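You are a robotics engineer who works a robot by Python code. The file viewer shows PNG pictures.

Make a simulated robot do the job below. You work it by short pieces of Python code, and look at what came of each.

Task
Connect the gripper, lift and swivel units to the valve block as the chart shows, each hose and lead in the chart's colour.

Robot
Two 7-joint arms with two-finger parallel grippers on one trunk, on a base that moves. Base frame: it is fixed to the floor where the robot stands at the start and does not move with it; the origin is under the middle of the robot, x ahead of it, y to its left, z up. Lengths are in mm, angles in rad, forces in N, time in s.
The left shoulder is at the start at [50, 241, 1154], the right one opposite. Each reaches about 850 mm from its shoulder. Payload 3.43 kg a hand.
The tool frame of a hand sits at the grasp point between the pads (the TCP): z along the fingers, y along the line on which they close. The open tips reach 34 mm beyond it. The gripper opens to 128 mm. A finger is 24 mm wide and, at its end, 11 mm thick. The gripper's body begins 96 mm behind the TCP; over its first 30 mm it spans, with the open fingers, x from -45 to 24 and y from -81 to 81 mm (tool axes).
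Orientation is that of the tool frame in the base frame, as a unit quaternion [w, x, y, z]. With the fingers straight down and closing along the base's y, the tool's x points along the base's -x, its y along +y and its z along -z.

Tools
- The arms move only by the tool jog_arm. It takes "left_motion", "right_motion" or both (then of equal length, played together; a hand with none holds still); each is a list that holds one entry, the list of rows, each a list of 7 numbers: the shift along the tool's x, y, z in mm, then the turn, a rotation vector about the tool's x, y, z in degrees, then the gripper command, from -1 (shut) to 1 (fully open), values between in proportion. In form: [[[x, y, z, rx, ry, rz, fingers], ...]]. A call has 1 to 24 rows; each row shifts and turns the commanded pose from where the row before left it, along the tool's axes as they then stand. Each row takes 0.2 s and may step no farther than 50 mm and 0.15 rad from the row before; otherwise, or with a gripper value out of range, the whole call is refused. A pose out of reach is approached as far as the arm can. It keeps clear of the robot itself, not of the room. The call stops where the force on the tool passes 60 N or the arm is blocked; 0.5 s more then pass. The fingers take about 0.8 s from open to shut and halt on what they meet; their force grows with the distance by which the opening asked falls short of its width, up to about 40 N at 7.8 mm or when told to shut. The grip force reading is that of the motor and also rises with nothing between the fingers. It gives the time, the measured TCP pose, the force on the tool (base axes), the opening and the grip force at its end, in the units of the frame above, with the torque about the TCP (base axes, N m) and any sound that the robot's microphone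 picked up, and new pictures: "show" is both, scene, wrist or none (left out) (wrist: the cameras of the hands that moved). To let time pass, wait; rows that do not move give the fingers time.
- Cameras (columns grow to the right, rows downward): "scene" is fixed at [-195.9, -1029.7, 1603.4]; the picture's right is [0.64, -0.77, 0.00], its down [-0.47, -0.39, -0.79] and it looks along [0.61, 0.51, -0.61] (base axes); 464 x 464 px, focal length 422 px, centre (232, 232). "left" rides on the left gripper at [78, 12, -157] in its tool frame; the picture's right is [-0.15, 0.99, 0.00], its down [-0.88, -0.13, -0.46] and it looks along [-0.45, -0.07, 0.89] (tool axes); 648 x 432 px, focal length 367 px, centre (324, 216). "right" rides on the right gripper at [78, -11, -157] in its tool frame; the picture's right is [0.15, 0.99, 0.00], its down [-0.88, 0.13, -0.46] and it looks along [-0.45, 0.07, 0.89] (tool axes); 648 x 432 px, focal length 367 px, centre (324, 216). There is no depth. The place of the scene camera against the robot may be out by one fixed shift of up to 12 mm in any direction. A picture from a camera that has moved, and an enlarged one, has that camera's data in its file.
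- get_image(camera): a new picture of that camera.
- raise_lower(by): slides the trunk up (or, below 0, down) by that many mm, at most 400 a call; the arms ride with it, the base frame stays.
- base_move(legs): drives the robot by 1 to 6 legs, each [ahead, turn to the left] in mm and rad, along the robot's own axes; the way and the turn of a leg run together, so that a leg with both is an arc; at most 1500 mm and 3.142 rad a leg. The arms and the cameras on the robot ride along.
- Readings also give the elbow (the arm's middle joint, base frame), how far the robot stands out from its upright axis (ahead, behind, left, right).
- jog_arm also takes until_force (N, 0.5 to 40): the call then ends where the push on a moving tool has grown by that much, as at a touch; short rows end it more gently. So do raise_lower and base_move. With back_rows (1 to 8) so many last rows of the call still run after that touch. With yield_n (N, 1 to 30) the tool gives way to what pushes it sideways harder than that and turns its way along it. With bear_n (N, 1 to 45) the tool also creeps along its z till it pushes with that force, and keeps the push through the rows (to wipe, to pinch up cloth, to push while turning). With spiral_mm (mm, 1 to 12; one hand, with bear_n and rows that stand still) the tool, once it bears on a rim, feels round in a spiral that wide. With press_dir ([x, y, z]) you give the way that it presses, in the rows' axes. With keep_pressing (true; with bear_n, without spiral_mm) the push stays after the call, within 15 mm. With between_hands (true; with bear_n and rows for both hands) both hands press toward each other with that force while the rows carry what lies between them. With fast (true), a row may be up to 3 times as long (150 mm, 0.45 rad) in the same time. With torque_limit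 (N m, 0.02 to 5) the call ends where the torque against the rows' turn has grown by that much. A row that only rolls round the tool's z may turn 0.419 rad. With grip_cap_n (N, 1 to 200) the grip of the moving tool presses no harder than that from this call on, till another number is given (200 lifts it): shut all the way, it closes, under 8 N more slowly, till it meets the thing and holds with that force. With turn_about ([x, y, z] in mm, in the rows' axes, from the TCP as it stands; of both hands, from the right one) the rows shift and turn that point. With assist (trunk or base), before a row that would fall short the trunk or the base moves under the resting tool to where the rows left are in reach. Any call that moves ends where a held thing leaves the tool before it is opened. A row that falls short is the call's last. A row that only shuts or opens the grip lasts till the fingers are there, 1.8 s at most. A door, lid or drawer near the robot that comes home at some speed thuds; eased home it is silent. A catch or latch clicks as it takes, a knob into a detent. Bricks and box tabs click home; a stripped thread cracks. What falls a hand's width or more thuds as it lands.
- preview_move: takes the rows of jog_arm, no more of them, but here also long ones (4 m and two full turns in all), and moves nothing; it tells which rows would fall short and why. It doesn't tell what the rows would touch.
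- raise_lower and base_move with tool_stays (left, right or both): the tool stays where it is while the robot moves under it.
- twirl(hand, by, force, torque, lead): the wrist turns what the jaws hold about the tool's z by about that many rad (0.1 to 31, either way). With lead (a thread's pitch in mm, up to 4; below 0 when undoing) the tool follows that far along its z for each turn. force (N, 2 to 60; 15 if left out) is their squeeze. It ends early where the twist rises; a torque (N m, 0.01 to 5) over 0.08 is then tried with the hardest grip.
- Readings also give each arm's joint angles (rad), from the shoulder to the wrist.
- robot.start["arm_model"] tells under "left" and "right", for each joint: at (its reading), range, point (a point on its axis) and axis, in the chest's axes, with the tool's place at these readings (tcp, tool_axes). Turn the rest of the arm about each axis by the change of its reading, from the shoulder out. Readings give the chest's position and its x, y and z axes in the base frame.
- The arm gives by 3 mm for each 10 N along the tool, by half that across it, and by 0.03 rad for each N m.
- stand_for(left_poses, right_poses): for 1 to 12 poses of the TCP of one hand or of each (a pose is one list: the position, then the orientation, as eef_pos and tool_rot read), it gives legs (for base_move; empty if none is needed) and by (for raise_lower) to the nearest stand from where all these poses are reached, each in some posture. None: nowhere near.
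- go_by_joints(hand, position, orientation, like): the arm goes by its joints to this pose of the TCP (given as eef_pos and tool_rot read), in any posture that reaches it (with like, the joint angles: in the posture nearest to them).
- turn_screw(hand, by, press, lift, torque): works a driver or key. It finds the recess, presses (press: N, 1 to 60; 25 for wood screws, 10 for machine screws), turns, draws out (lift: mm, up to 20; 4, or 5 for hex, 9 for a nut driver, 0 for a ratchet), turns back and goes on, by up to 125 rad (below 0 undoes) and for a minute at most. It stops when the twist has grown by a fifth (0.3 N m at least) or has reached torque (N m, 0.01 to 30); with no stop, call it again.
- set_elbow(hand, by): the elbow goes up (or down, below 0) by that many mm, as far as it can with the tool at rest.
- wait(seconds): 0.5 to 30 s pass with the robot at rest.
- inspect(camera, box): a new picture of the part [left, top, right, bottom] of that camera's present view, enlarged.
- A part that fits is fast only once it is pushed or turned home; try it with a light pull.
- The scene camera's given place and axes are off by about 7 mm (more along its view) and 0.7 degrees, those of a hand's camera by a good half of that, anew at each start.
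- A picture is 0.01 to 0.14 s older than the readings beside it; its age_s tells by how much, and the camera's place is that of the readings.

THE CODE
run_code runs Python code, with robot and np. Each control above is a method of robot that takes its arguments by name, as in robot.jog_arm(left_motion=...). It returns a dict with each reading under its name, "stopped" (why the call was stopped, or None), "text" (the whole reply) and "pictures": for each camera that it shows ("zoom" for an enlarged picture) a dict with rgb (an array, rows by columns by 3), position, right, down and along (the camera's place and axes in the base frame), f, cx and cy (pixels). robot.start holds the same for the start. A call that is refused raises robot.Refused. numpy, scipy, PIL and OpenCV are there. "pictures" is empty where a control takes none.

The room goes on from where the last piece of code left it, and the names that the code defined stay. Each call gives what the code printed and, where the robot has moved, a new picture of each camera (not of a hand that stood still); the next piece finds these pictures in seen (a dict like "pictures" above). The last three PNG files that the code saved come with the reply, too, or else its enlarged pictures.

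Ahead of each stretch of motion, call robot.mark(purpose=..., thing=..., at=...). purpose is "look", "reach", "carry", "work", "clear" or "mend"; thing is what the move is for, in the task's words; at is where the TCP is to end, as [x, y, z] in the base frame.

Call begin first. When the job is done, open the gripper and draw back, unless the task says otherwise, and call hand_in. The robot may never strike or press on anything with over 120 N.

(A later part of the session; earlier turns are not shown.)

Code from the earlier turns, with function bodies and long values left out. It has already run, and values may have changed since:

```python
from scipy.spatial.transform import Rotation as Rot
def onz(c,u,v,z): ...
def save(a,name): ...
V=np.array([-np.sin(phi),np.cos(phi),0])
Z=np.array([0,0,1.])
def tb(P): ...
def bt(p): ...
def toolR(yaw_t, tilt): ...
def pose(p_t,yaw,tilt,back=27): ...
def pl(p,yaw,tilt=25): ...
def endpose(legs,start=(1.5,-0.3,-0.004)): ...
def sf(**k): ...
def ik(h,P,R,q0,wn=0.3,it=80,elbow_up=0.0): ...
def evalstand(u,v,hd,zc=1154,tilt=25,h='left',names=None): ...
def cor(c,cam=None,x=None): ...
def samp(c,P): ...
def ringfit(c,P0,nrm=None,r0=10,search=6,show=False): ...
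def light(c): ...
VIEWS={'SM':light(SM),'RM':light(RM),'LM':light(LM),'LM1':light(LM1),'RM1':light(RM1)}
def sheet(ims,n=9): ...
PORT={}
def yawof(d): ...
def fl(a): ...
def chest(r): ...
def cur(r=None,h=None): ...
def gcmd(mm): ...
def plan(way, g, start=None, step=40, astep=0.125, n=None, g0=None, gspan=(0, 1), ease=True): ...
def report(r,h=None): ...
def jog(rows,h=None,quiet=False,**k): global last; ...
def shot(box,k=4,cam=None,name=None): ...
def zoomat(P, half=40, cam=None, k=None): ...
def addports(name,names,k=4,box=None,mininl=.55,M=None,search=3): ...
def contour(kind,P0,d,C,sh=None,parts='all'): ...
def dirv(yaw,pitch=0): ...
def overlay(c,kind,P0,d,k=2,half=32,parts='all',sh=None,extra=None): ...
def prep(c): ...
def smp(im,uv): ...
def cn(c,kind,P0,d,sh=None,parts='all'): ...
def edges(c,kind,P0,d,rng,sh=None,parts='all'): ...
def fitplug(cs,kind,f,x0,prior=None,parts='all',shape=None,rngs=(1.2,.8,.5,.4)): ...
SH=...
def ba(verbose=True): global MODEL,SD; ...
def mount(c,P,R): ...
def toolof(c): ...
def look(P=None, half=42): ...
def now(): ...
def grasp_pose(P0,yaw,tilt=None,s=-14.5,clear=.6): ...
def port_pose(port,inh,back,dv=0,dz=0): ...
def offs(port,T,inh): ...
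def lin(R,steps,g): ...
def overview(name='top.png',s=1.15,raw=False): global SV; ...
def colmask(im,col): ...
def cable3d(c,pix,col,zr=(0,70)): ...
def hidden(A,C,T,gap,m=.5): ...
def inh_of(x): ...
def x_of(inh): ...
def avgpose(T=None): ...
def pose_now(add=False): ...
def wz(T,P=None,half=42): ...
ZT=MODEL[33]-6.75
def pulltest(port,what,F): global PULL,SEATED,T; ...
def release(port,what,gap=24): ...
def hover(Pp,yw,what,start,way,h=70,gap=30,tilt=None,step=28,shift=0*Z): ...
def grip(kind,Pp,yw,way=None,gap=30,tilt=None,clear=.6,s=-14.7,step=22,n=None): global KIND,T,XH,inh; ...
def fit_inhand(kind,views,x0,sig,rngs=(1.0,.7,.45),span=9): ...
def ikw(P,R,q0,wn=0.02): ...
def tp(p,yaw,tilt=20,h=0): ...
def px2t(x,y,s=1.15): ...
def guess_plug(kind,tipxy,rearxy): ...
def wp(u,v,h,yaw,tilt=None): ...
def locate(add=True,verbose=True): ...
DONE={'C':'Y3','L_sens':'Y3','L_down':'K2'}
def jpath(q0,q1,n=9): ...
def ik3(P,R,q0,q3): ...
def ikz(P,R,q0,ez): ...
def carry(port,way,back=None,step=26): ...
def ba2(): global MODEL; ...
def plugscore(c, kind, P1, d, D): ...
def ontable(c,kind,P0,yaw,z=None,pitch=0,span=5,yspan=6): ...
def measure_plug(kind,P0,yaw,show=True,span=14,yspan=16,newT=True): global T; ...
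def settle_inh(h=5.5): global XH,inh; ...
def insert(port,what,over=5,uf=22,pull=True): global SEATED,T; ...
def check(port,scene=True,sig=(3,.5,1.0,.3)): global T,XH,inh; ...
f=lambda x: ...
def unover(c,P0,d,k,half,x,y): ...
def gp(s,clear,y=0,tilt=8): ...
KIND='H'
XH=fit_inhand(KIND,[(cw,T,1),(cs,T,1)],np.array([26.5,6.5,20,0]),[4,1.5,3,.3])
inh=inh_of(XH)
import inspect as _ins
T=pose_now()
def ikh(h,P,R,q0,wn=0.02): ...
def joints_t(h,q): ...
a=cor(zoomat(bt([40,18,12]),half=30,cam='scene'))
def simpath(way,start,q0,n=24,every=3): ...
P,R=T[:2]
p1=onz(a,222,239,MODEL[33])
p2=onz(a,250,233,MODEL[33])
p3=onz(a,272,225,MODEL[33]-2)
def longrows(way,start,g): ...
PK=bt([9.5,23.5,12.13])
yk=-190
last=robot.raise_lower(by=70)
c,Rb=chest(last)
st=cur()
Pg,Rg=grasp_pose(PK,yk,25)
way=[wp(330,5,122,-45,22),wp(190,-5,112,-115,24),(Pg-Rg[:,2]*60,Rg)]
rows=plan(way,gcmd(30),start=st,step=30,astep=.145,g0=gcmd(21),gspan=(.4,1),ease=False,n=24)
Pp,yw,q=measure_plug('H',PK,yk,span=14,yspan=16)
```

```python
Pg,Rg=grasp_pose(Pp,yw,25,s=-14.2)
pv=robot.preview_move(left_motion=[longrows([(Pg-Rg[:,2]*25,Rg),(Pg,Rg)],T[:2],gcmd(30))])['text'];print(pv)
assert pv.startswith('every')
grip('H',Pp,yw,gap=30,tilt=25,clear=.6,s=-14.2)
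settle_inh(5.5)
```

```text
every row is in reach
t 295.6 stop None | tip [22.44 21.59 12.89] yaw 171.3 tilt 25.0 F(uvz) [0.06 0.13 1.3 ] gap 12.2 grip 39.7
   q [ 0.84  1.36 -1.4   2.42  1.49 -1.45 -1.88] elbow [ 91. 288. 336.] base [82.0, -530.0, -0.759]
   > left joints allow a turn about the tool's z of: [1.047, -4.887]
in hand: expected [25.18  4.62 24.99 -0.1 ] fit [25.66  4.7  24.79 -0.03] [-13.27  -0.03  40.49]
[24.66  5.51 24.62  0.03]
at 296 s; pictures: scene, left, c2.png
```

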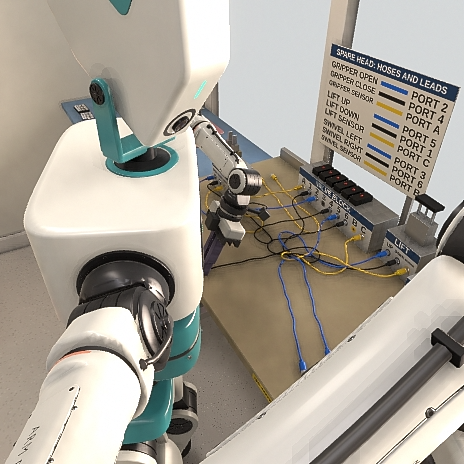

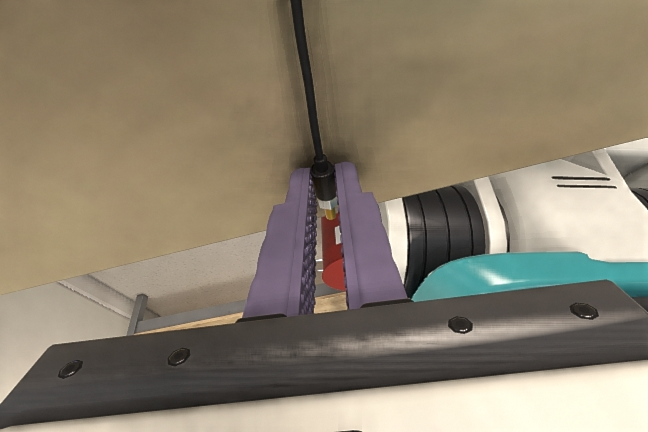

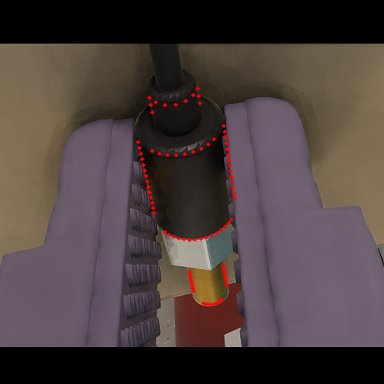

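```python
robot.mark(purpose='carry',thing='black hose plug to SWIVEL RIGHT',at=fl(port_pose('S_right',inh,0)[0]))
way=[wp(55,-22,55,-170,25),wp(108,-145,88,-125,25),wp(190,-265,92,-72,25)]
rows=plan(way,-1,start=T[:2],step=26,astep=.125)
pv=robot.preview_move(left_motion=[rows])['text'];print(len(rows),pv);assert pv.startswith('every')
r=jog(rows)
T=pose_now(add=False);P,R=T[:2]
cw=wz(T,half=46);cs=cor(zoomat(P+R@inh[0]-R@inh[1]*6,half=38.7,cam='scene'))
x=fit_inhand(KIND,[(cw,T,1),(cs,T,1.1)],XH,[3,.5,1.,.3],span=4);print(XH,x);ih=inh_of(x)
save(np.hstack([overlay(k,KIND,P+R@ih[0],R@ih[1],k=1.7,half=37) for k in (cw,cs)]),'c1.png')
overview()
```

```text
19 every row is in reach
t 299.9 stop None | tip [ 191.13 -265.19   97.35] yaw -71.9 tilt 25.3 F(uvz) [-0.37 -0.69 -0.4 ] gap 12.1 grip 40.0
   q [ 1.15  0.74 -1.28  2.22  1.09 -1.37  0.54] elbow [196. 138. 293.] base [82.0, -530.0, -0.759]
   > left joints allow a turn about the tool's z of: [3.665, -2.967]
rings ['S_left', 'S_right', 'S_sens'] corr [ 0.29  0.1  -0.02] [-0.01  0.04 -0.  ] rms px 0.13
[24.66  5.51 24.62  0.03] [24.92  5.14 24.47 -0.21]
at 300 s; pictures: scene, left, c1.png, top.png
```

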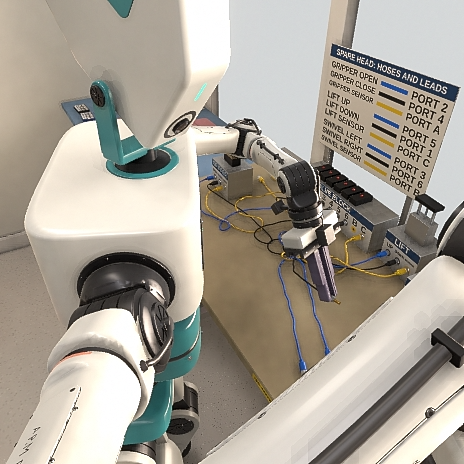

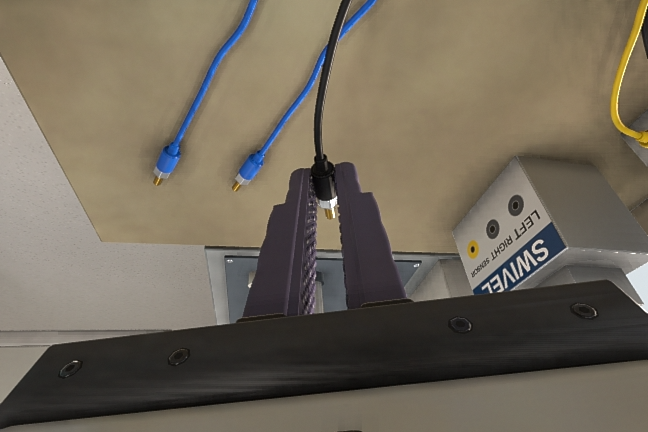

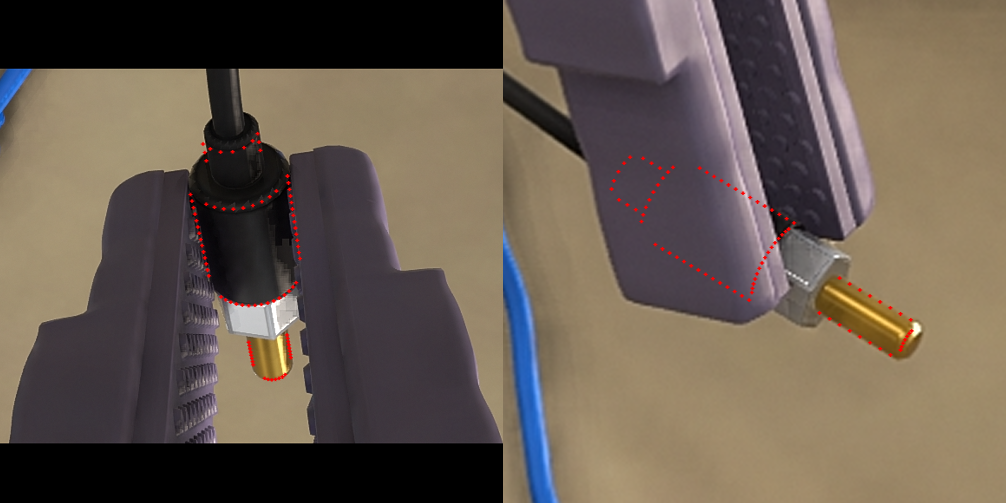

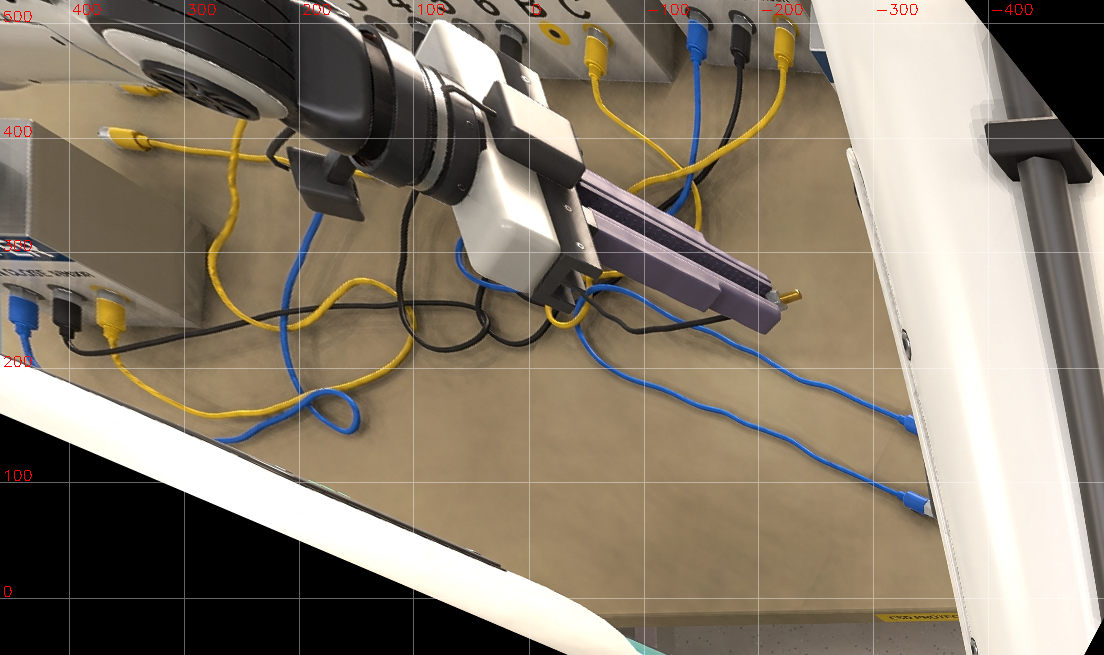

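```python
XH=(x+XH)/2;XH[3]=x[3];inh=inh_of(XH)
carry('S_right',[wp(275,-338,72,-28,24.6)],step=24)
check('S_right',scene=False)
```

```text
t 302.6 stop None | tip [ 341.86 -363.05   44.27] yaw -1.9 tilt 24.1 F(uvz) [0.08 0.35 0.4 ] gap 12.2 grip 39.7
   q [ 1.18  0.09 -1.32  1.27  0.71 -1.61  1.44] elbow [192. -61. 274.] base [82.0, -530.0, -0.759]
   > left joints allow a turn about the tool's z of: [4.712, -2.094]
rings ['S_left'] corr [ 0.46 -0.27 -0.07] [ 0.02  0.03 -0.  ] rms px 0.05
in hand before [24.79  5.33 24.54 -0.21] now [24.54  5.33 24.37 -0.25]
offset [-24.15  -1.13  -1.79] [-0.25 -0.14]
at 303 s; pictures: scene, left, c1.png
```

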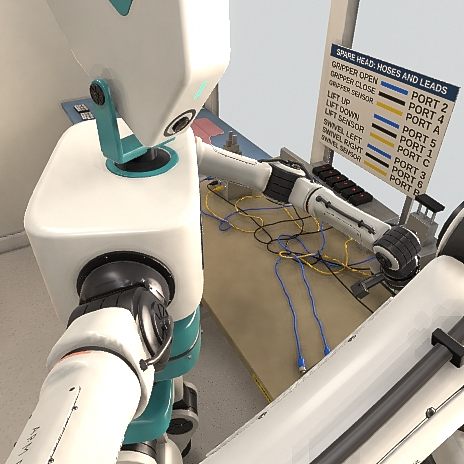

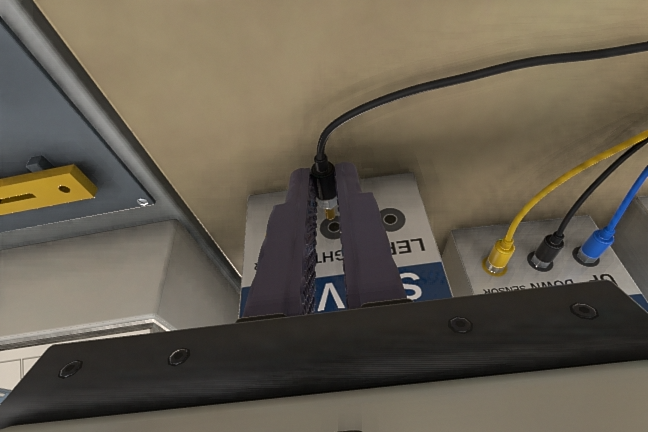

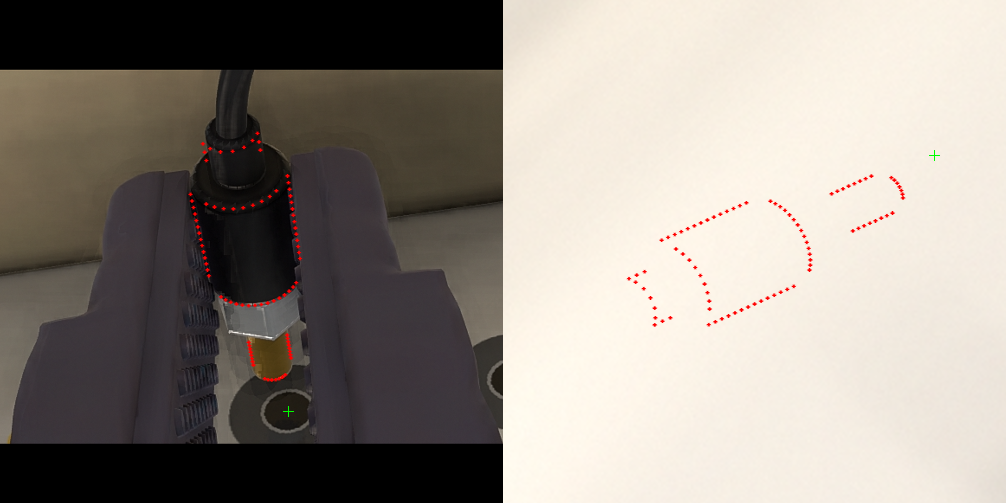

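```python
insert('S_right','black hose plug in SWIVEL RIGHT')
if SEATED: DONE['S_right']='K1'
print(SEATED)
overview()
```

```text
t 305.8 stop None | tip [ 362.89 -361.9    46.01] yaw -1.6 tilt 23.9 F(uvz) [-8.75  2.57  2.5 ] gap 12.1 grip 39.8
   q [ 1.19  0.07 -1.29  1.17  0.72 -1.56  1.38] elbow [191. -66. 280.] base [82.0, -530.0, -0.759]
   > left joints allow a turn about the tool's z of: [4.538, -2.094]
   > heard: snap
rings ['S_left'] corr [-0.37 -0.1   0.05] [ 0.01 -0.02 -0.  ] rms px 0.04
pushed: offset [-1.22 -0.21  0.66] [ 0.2 -0.4] F -8.8
rings ['S_left'] corr [ 1.21 -0.51 -0.14] [ 0.02  0.04 -0.  ] rms px 0.08
pulled: offset [ 0.01 -0.09 -0.28] F 2.4 holds []
True
at 307 s; pictures: scene, left, top.png
```

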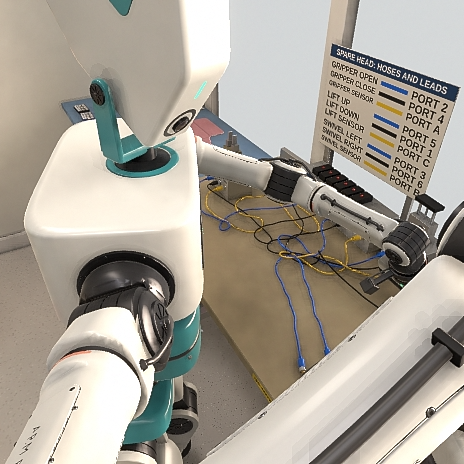

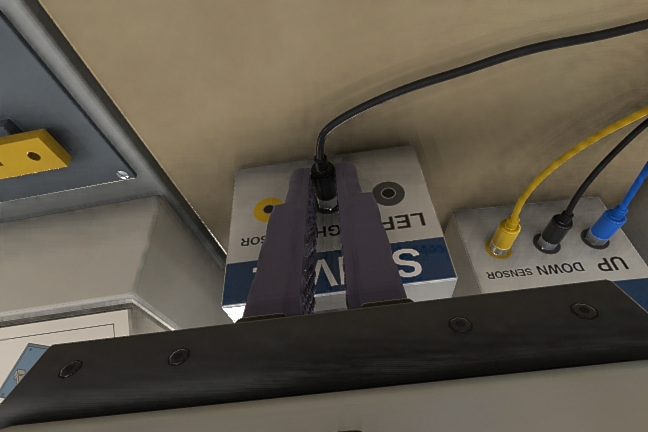

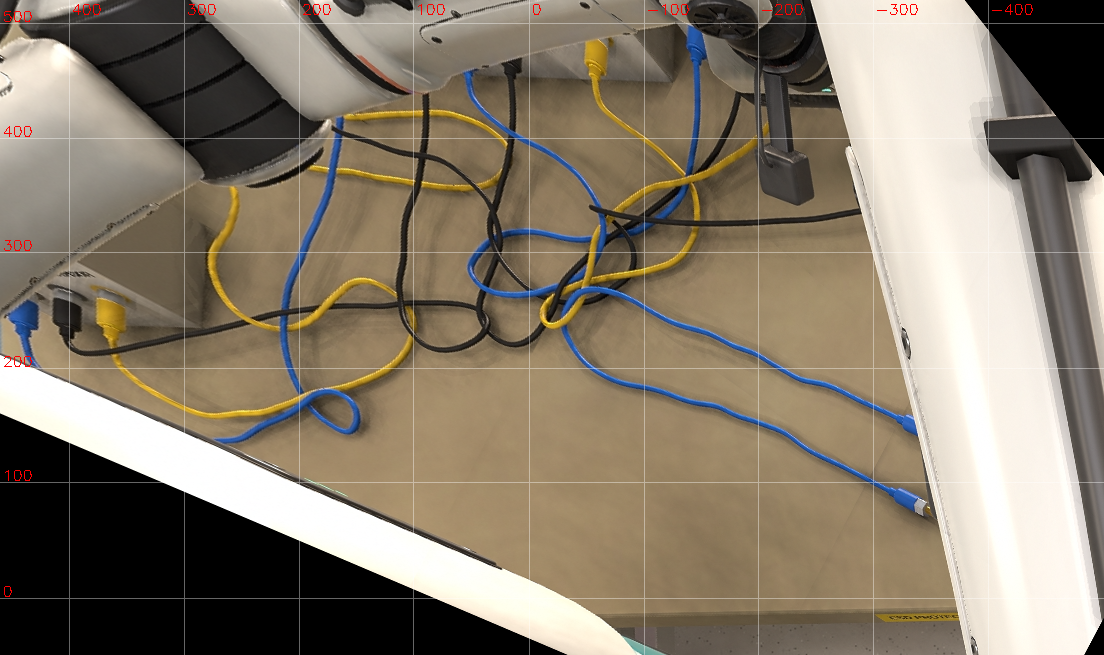

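```python
Pp,yw=guess_plug('H',(953,441),(900,419));print(tb(Pp),yw)
st,up=release('S_right','black hose plug in SWIVEL RIGHT',gap=24)
hover(Pp,yw,'blue SWIVEL LEFT hose plug',st,[up,wp(265,-350,95,-42,22)],h=66,step=32,gap=30)
Pp,yw,q=measure_plug('H',Pp,yw,span=14,yspan=16)
```

```text
scene: [ 142.74 -348.99   12.13] -116.8 0.95
[ 142.74 -348.99   12.13] -116.82925984281775
t 312.3 stop None | tip [ 157.75 -317.24   71.9 ] yaw -116.9 tilt 20.2 F(uvz) [-0.04  0.09  0.1 ] gap 29.5 grip 0.2
   q [ 1.18  0.51 -1.31  1.87  1.39 -1.4  -0.37] elbow [213.  65. 288.] base [82.0, -530.0, -0.759]
   > left joints allow a turn about the tool's z of: [2.618, -3.665]
plug [ 140.65 -353.41   12.13] yaw -115.1 q 1.37
at 312 s; pictures: scene, left, c3.png
```

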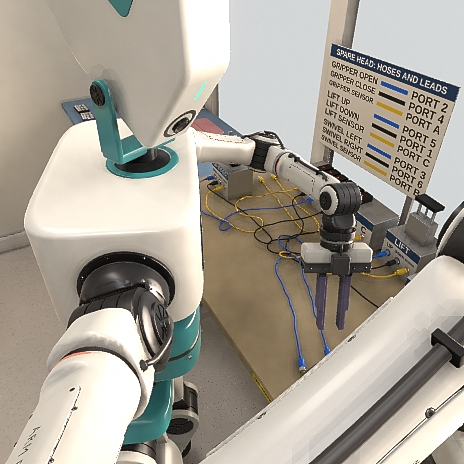

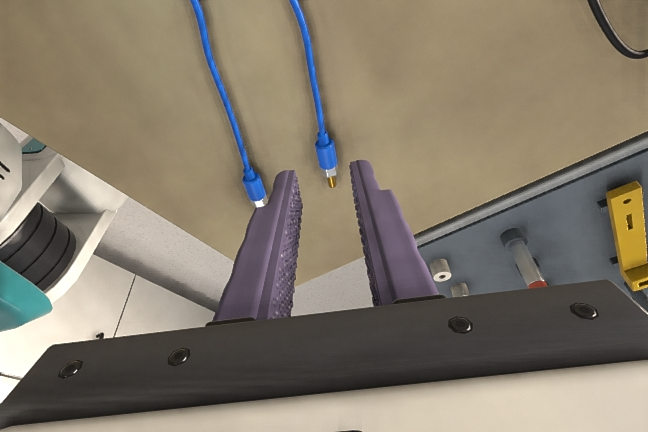

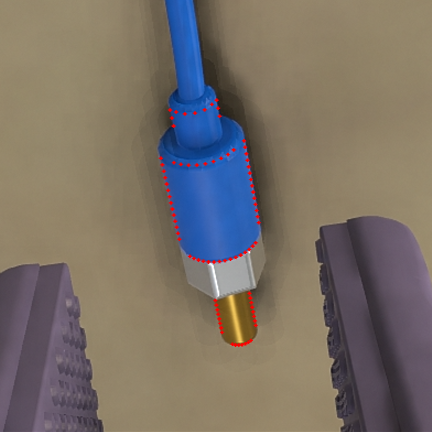

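```python
grip('H',Pp,yw,gap=30,clear=.6,s=-14.8)
settle_inh(5.5)
ok=11.6<last['left_finger_gap']<12.8 and 24.3<XH[0]<29.5 and abs(XH[2]-20)<2.5
print(ok)
if ok:
    robot.mark(purpose='carry',thing='blue hose plug to port 3',at=fl(port_pose('3',inh,0)[0]))
    carry('3',[wp(178,-285,72,-95),wp(240,-160,145,-52),wp(320,-10,155,-12),wp(388,78,98,0)],step=31)
    check('3')
```

```text
t 314.4 stop None | tip [ 146.4  -341.52   12.38] yaw -115.1 tilt 20.2 F(uvz) [-0.67  0.06  0.4 ] gap 12.4 grip 40.3
   q [ 1.09  0.42 -1.39  1.78  1.25 -1.3  -0.34] elbow [202.  43. 256.] base [82.0, -530.0, -0.759]
   > left joints allow a turn about the tool's z of: [2.618, -4.014]
in hand: expected [25.4   4.55 20.09 -0.1 ] fit [27.86  4.61 20.02 -0.11] [-15.76  -0.11  39.2 ]
[26.93  5.51 20.   -0.06]
True
t 319.4 stop None | tip [421.07  91.84  45.22] yaw -2.0 tilt 19.8 F(uvz) [-0.76  1.1  -0.3 ] gap 12.4 grip 40.3
   q [ 0.98  1.35 -1.17  1.75  1.16 -1.18  0.81] elbow [105. 286. 346.] base [82.0, -530.0, -0.759]
   > left joints allow a turn about the tool's z of: [3.84, -2.094]
rings ['B'] corr [ 0.37 -0.99  0.27] [0.04 0.03 0.02] rms px 0.08
in hand before [26.93  5.51 20.   -0.06] now [27.16  5.04 19.85 -0.23]
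offset [-23.8    2.1    0.52] [0.15 0.07]
at 319 s; pictures: scene, left, c2.png, c1.png
```

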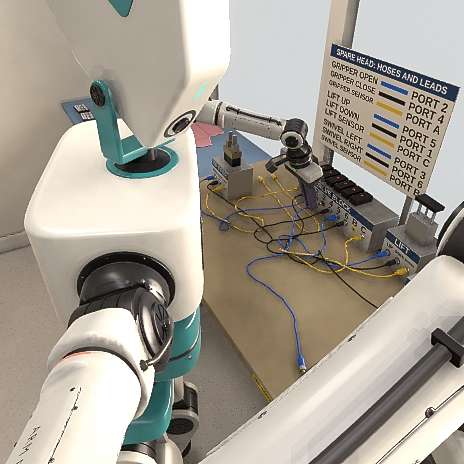

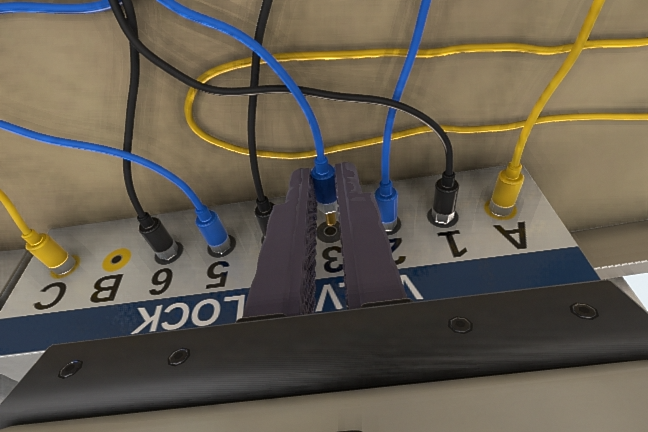

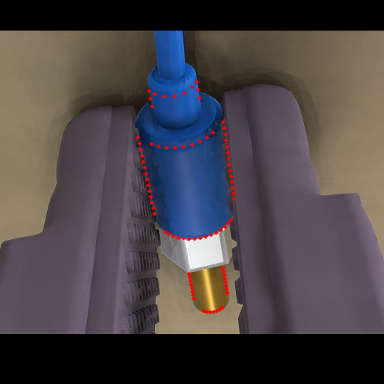

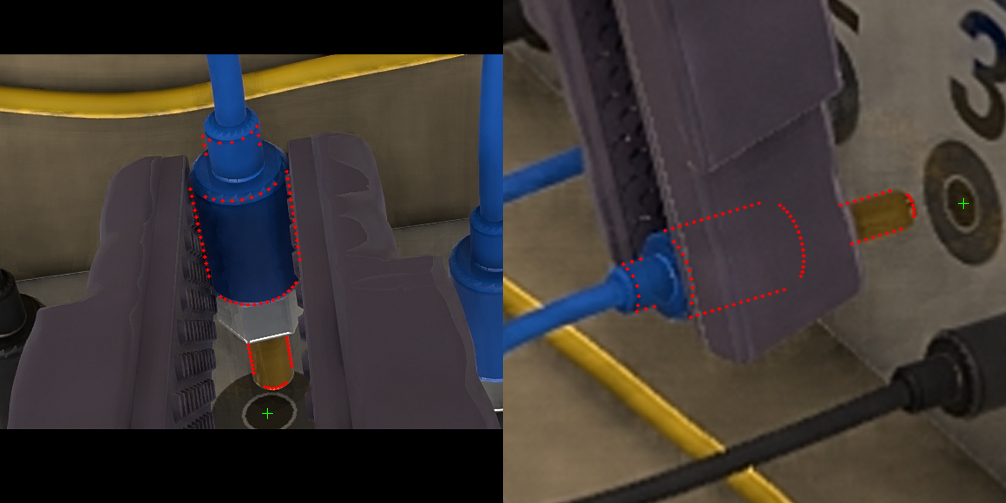

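```python
T=(T[0]-V*.35,T[1],T[2])
insert('3','blue SWIVEL LEFT hose plug in port 3')
if SEATED: DONE['3']='B3'
print(SEATED)
overview()
```

```text
t 322.7 stop None | tip [443.72  90.57  44.25] yaw -1.7 tilt 19.5 F(uvz) [-10.11   1.93   3.  ] gap 12.4 grip 40.0
   q [ 1.    1.28 -1.15  1.63  1.18 -1.19  0.74] elbow [118. 272. 337.] base [82.0, -530.0, -0.759]
   > left joints allow a turn about the tool's z of: [3.665, -2.269]
   > heard: snap
rings ['B'] corr [ 0.34 -0.19  0.2 ] [0.01 0.03 0.01] rms px 0.04
pushed: offset [-0.26 -0.34 -0.65] [ 0.34 -0.46] F -10.2
rings ['B'] corr [ 0.41 -0.35  0.24] [0.02 0.03 0.01] rms px 0.05
pulled: offset [-0.33 -0.03 -0.66] F 5.7 holds []
True
at 324 s; pictures: scene, left, top.png
```

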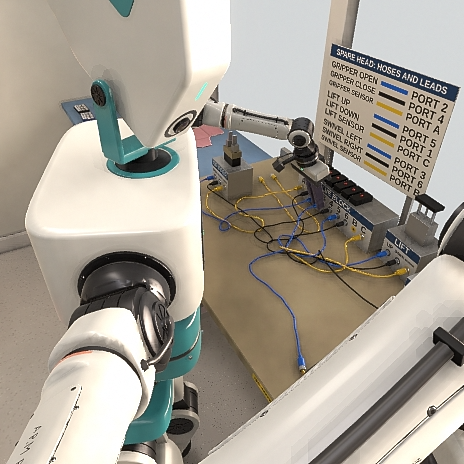

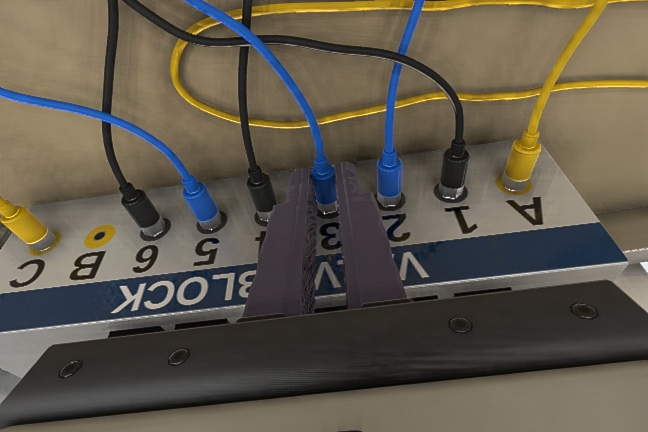

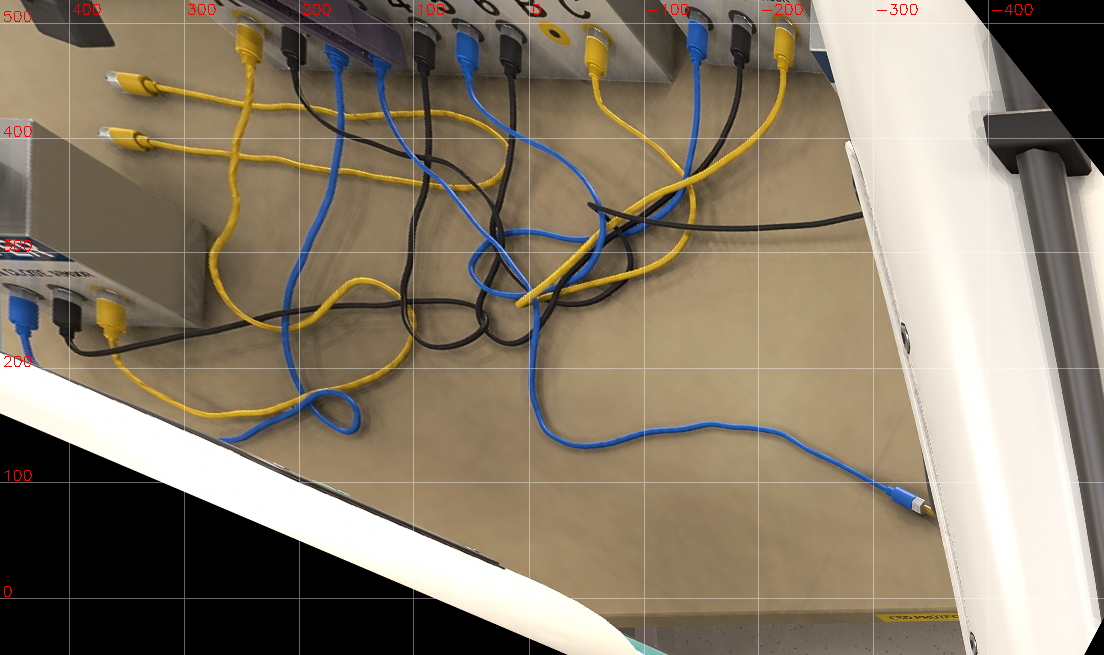

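```python
print(len(DONE),[p for p in PORT if p not in DONE])
Pp,yw=guess_plug('H',(936,513),(890,490));print(tb(Pp),yw)
st,up=release('3','blue hose plug in port 3',gap=21)
hover(Pp,yw,'other plug of the blue SWIVEL LEFT hose',st,[up,wp(360,40,115,-18),wp(200,-190,110,-80)],h=66,step=36,gap=30)
Pp,yw,q=measure_plug('H',Pp,yw,span=14,yspan=16)
```

```text
15 ['B', 'S_left', 'S_sens', 'b1b', 'b2a', 'b2b', 'b3a', 'b3b', 'k1a', 'k1b', 'k2a', 'k2b', 'k3a', 'k3b', 'led6', 'screw', 'screw2', 'B1b', 'B2a', 'B2b', 'B3a', 'B3b', 'K2a', 'K2b', 'Y3a', 'Y3b']
scene: [  78.08 -344.28   12.13] -116.5 1.3
[  78.08 -344.28   12.13] -116.51914004036061
t 329.6 stop None | tip [  93.32 -311.01   75.36] yaw -116.6 tilt 20.0 F(uvz) [ 0.24 -0.87 -0.1 ] gap 30.4 grip 0.1
   q [ 1.14  0.47 -1.33  2.06  1.31 -1.43 -0.15] elbow [207.  57. 276.] base [82.0, -530.0, -0.759]
   > left joints allow a turn about the tool's z of: [2.793, -3.316]
plug [  76.35 -345.2    12.13] yaw -116.3 q 1.37
at 330 s; pictures: scene, left, c3.png
```

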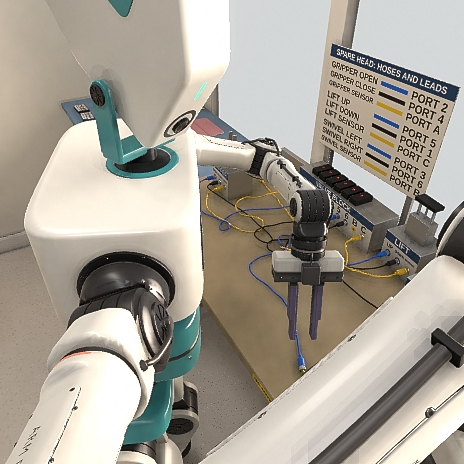

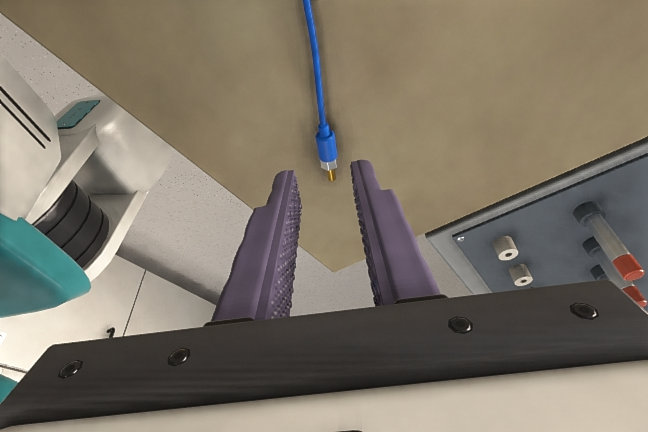

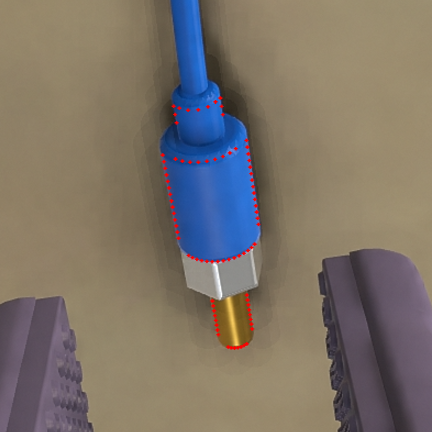

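```python
grip('H',Pp,yw,gap=30,clear=.6,s=-14.8)
settle_inh(5.4)
ok=11.6<last['left_finger_gap']<12.8 and 24.3<XH[0]<29.5 and abs(XH[2]-20)<2.5
print(ok)
if ok:
    robot.mark(purpose='carry',thing='blue hose plug to SWIVEL LEFT',at=fl(port_pose('S_left',inh,0)[0]))
    Pt,Rt=port_pose('S_left',inh,21.5)
    carry('S_left',[wp(115,-315,55,-95),wp(225,-315,95,-42),(Pt-Rt[:,2]*36,Rt)],back=21.5,step=26)
    check('S_left',scene=False)
```

```text
t 332.3 stop None | tip [  84.9  -331.26   12.26] yaw -116.5 tilt 20.0 F(uvz) [0.61 0.35 3.2 ] gap 12.5 grip 40.0
   q [ 1.04  0.41 -1.42  1.96  1.15 -1.33 -0.17] elbow [195.  43. 244.] base [82.0, -530.0, -0.759]
   > left joints allow a turn about the tool's z of: [2.967, -3.84]
in hand: expected [26.91  4.5  20.04 -0.1 ] fit [27.77  4.53 19.98 -0.24] [-15.65  -0.24  39.23]
[26.88  5.4  19.98 -0.2 ]
True
t 336.7 stop None | tip [ 343.11 -325.17   44.02] yaw -1.7 tilt 20.4 F(uvz) [-0.65  0.28 -0.1 ] gap 12.5 grip 40.1
   q [ 1.12  0.19 -1.22  1.38  0.73 -1.66  1.38] elbow [196. -28. 262.] base [82.0, -530.0, -0.759]
   > left joints allow a turn about the tool's z of: [4.538, -2.269]
rings ['S_sens'] corr [-0.04  0.11 -0.02] [-0.01 -0.   -0.  ] rms px 0.01
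in hand before [26.88  5.4  19.98 -0.2 ] now [26.48  5.42 19.79 -0.07]
offset [-21.77   1.46  -0.39] [0.04 0.63]
at 337 s; pictures: scene, left, c2.png, c1.png
```

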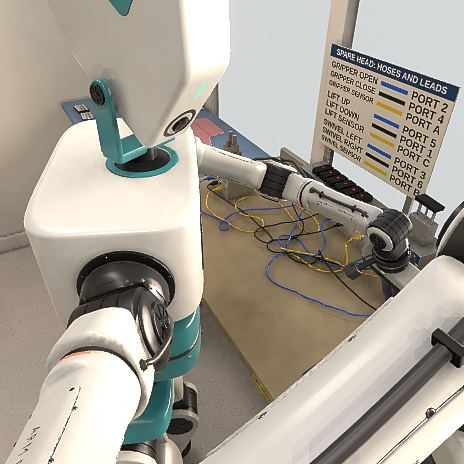

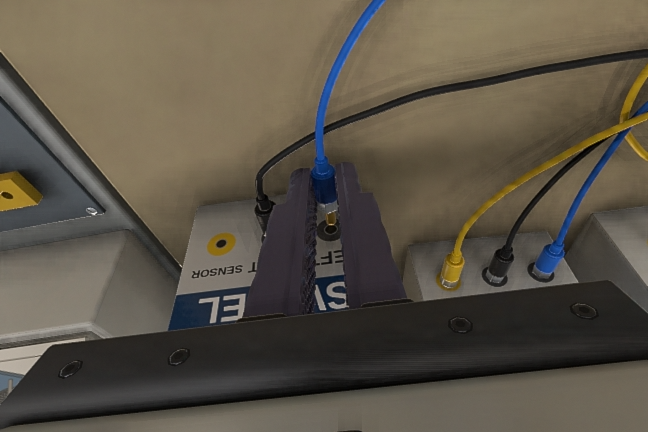

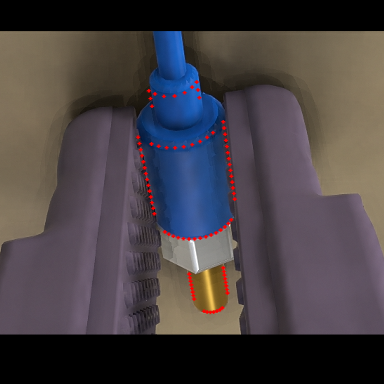

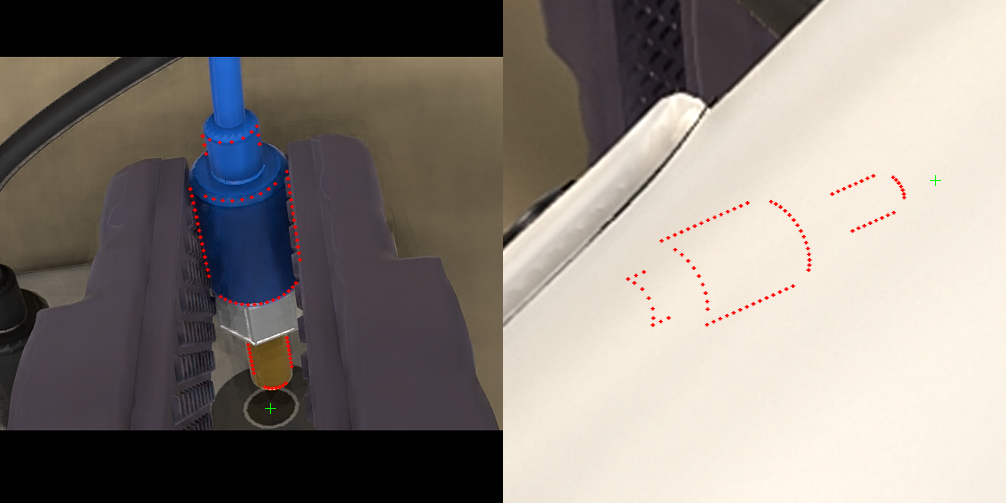

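```python
T=(T[0]-V*.2,T[1],T[2])
insert('S_left','blue hose plug in SWIVEL LEFT')
if SEATED: DONE['S_left']='B3'
print(SEATED)
overview()
```

```text
t 339.9 stop None | tip [ 364.16 -326.8    45.69] yaw -1.7 tilt 19.2 F(uvz) [-10.27   4.23   2.7 ] gap 12.4 grip 40.0
   q [ 1.15  0.17 -1.19  1.26  0.75 -1.62  1.3 ] elbow [193. -39. 268.] base [82.0, -530.0, -0.759]
   > left joints allow a turn about the tool's z of: [4.538, -2.269]
   > heard: snap
rings ['S_sens'] corr [-0.19 -0.86 -0.05] [ 0.03 -0.01  0.01] rms px 0.06
pushed: offset [-0.44  0.31  0.4 ] [ 0.16 -0.77] F -10.4
rings ['S_sens'] corr [ 0.66 -1.17  0.16] [0.04 0.03 0.01] rms px 0.08
pulled: offset [ 0.02  0.1  -0.22] F 3.6 holds []
True
at 341 s; pictures: scene, left, top.png
```

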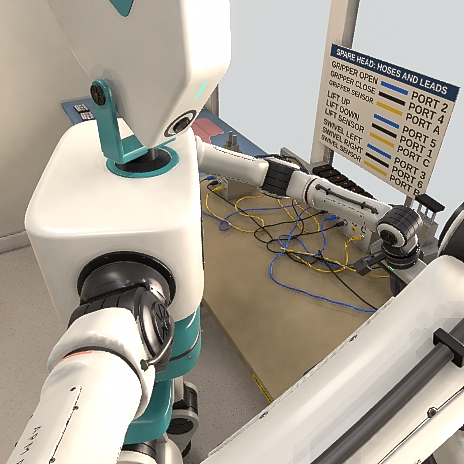

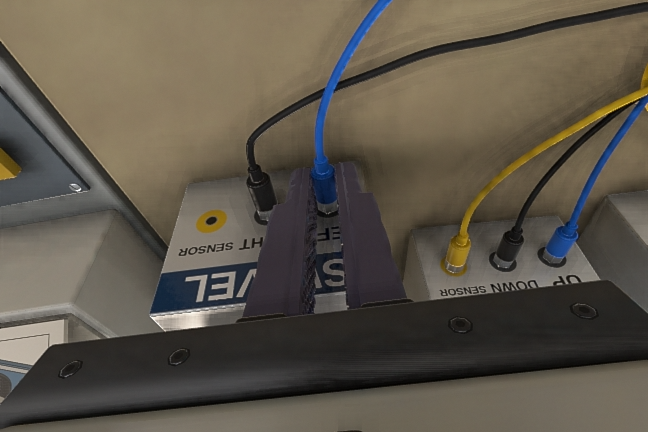

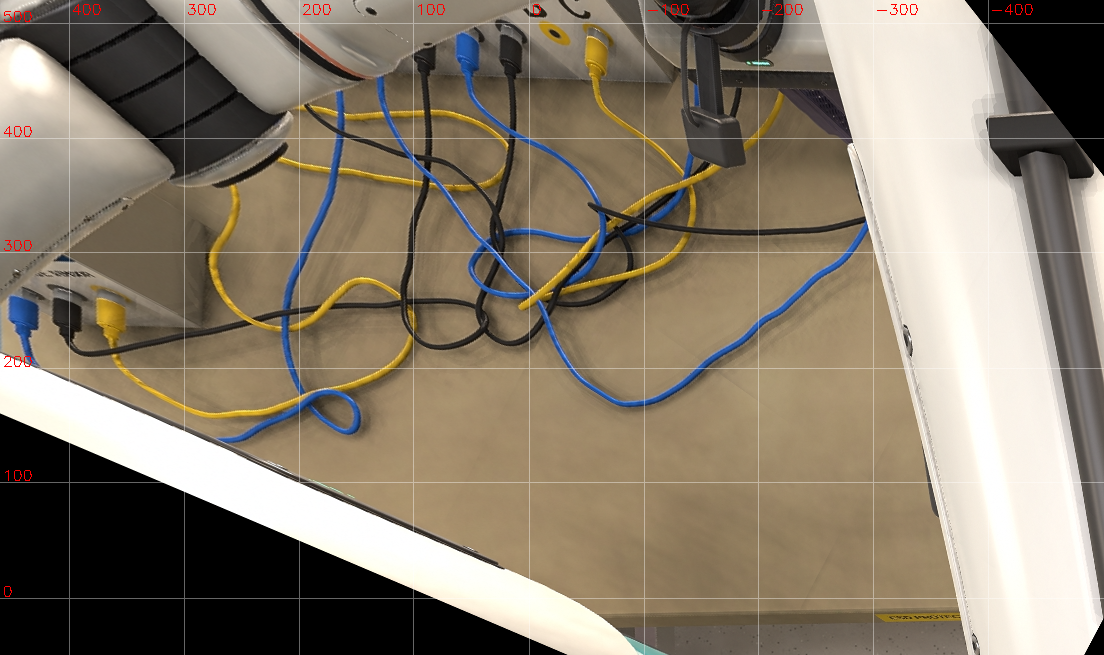

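```python
c,Rb=chest(last);ql=np.array(last['left_joint angles'])
PY=bt([449,358,12.13]);yy=78
Pg,Rg=grasp_pose(PY,yy)
P,R=T[:2]
way=[(P-R[:,2]*40,R),wp(325,-240,115,5),wp(345,20,130,35),wp(405,230,115,68),(Pg-Rg[:,2]*66,Rg)]
q=simpath(way+[(Pg,Rg)],(P,R),ql,every=4)
print(robot.preview_move(left_motion=[longrows(way+[(Pg,Rg)],(P,R),gcmd(28))])['text'])
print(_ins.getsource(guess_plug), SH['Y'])
print([k for k in VIEWS][:40])
```

```text
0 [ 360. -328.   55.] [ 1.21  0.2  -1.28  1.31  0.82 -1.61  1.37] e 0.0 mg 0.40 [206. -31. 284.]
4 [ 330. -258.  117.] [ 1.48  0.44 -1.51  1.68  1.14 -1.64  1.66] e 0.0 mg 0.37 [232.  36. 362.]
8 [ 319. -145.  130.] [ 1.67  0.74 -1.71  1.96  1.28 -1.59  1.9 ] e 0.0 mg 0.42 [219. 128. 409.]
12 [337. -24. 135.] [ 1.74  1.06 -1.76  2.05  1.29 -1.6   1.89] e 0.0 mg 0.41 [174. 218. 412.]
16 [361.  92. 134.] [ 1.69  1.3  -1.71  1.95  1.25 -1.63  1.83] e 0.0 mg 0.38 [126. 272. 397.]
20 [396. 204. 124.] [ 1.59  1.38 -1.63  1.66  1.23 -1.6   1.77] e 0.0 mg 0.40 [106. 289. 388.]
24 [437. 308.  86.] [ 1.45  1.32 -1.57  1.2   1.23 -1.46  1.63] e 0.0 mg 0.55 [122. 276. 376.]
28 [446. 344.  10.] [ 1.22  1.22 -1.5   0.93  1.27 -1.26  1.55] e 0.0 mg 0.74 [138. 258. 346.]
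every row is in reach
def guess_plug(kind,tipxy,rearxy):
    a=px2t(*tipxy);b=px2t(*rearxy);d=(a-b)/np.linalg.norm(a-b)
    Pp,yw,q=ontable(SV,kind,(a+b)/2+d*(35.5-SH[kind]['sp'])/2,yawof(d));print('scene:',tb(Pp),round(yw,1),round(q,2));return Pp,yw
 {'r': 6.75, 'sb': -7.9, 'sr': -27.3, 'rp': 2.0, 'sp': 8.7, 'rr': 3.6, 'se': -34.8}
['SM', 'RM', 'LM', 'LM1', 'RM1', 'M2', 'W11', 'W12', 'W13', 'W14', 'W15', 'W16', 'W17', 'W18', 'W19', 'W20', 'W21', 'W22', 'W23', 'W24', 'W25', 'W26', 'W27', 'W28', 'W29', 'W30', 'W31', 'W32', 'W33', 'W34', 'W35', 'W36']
at 341 s; pictures: scene
```

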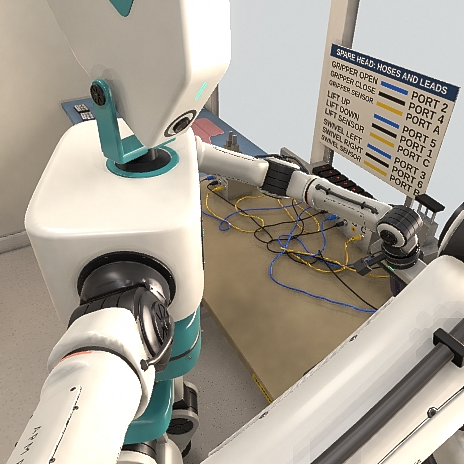

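```python
st,up=release('S_left','blue hose plug in SWIVEL LEFT',gap=22)
hover(PY,yy,'yellow SWIVEL SENSOR lead plug',st,[up,wp(325,-240,115,5),wp(345,20,130,35),wp(405,230,115,68)],h=66,step=40,gap=30)
Pp,yw,q=measure_plug('Y',PY,yy,span=14,yspan=16)
```

```text
t 346.9 stop None | tip [441.07 321.92  72.22] yaw 78.0 tilt 19.9 F(uvz) [-0.59  0.41  0.1 ] gap 30.4 grip 0.0
   q [ 1.22  1.26 -1.29  1.08  1.16 -1.48  1.58] elbow [132. 266. 357.] base [82.0, -530.0, -0.759]
   > left joints allow a turn about the tool's z of: [4.538, -1.396]
plug [448.19 358.49  12.13] yaw 82.6 q 1.34
at 347 s; pictures: scene, left, c3.png
```

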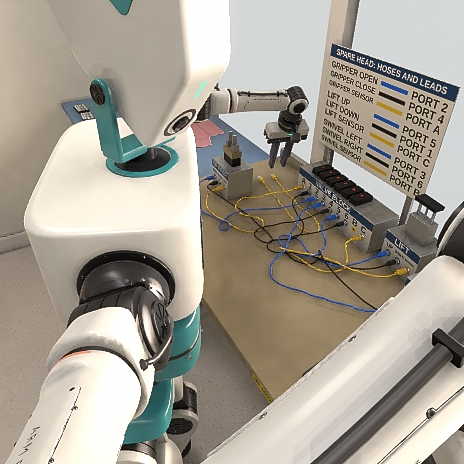

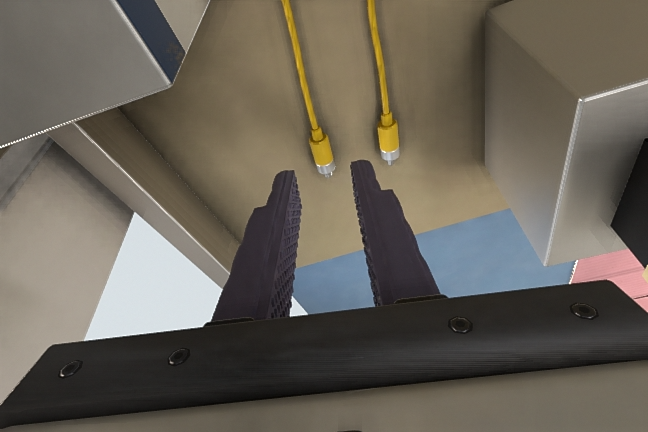

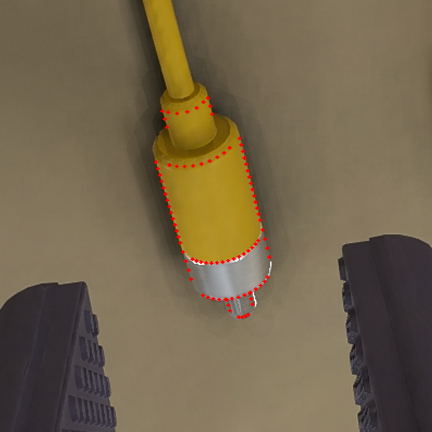

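```python
cb=robot.get_image(camera='left')['pictures']['left'];cb['cam']='left';cb=cor(cb)
print('gripper unit rear: bottom',tb(onz(cb,485,165,ZT)),'top',tb(onz(cb,582,98,ZT+100)),tb(onz(cb,545,264,ZT+100)),'upper block',tb(onz(cb,612,228,ZT+100)))
grip('Y',Pp,yw,gap=28,clear=.6,s=-14.8)
settle_inh(5.5)
ok=11.6<last['left_finger_gap']<12.9 and 24.3<XH[0]<29.5 and abs(XH[2]-20)<2.5
print(ok)
if ok:
    robot.mark(purpose='carry',thing='yellow lead plug to port B',at=fl(port_pose('B',inh,0)[0]))
    carry('B',[wp(425,320,75,68),wp(385,200,135,28),wp(375,40,130,0),wp(400,-42,88,-3)],step=28)
    check('B')
```

```text
gripper unit rear: bottom [330.75 411.68   5.38] top [327.03 290.93 105.38] [330.93 407.25 105.38] upper block [298.1  385.86 105.38]
t 348.6 stop None | tip [445.9  342.42  11.59] yaw 82.6 tilt 20.2 F(uvz) [ 0.35 -0.61  2.5 ] gap 12.2 grip 40.6
   q [ 1.11  1.17 -1.29  0.88  1.18 -1.33  1.59] elbow [140. 251. 332.] base [82.0, -530.0, -0.759]
   > left joints allow a turn about the tool's z of: [4.538, -1.396]
in hand: expected [27.54  4.74 20.11 -0.1 ] fit [26.88  4.77 20.03  0.  ] [-14.89   0.    38.73]
[26.12  5.51 19.98  0.06]
True
t 353.4 stop None | tip [423.07 -51.68  43.69] yaw -2.0 tilt 20.2 F(uvz) [ 0.39  0.37 -0.5 ] gap 12.2 grip 40.0
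   q [ 1.19  1.   -1.35  1.72  1.04 -1.33  1.1 ] elbow [173. 206. 322.] base [82.0, -530.0, -0.759]
   > left joints allow a turn about the tool's z of: [4.189, -1.92]
rings [] corr [0. 0. 0.] [0. 0. 0.] None
in hand before [26.12  5.51 19.98  0.06] now [25.83  5.32 18.76 -0.02]
offset [-18.2    0.32   0.26] [0.09 1.63]
at 353 s; pictures: scene, left, c2.png, c1.png
```

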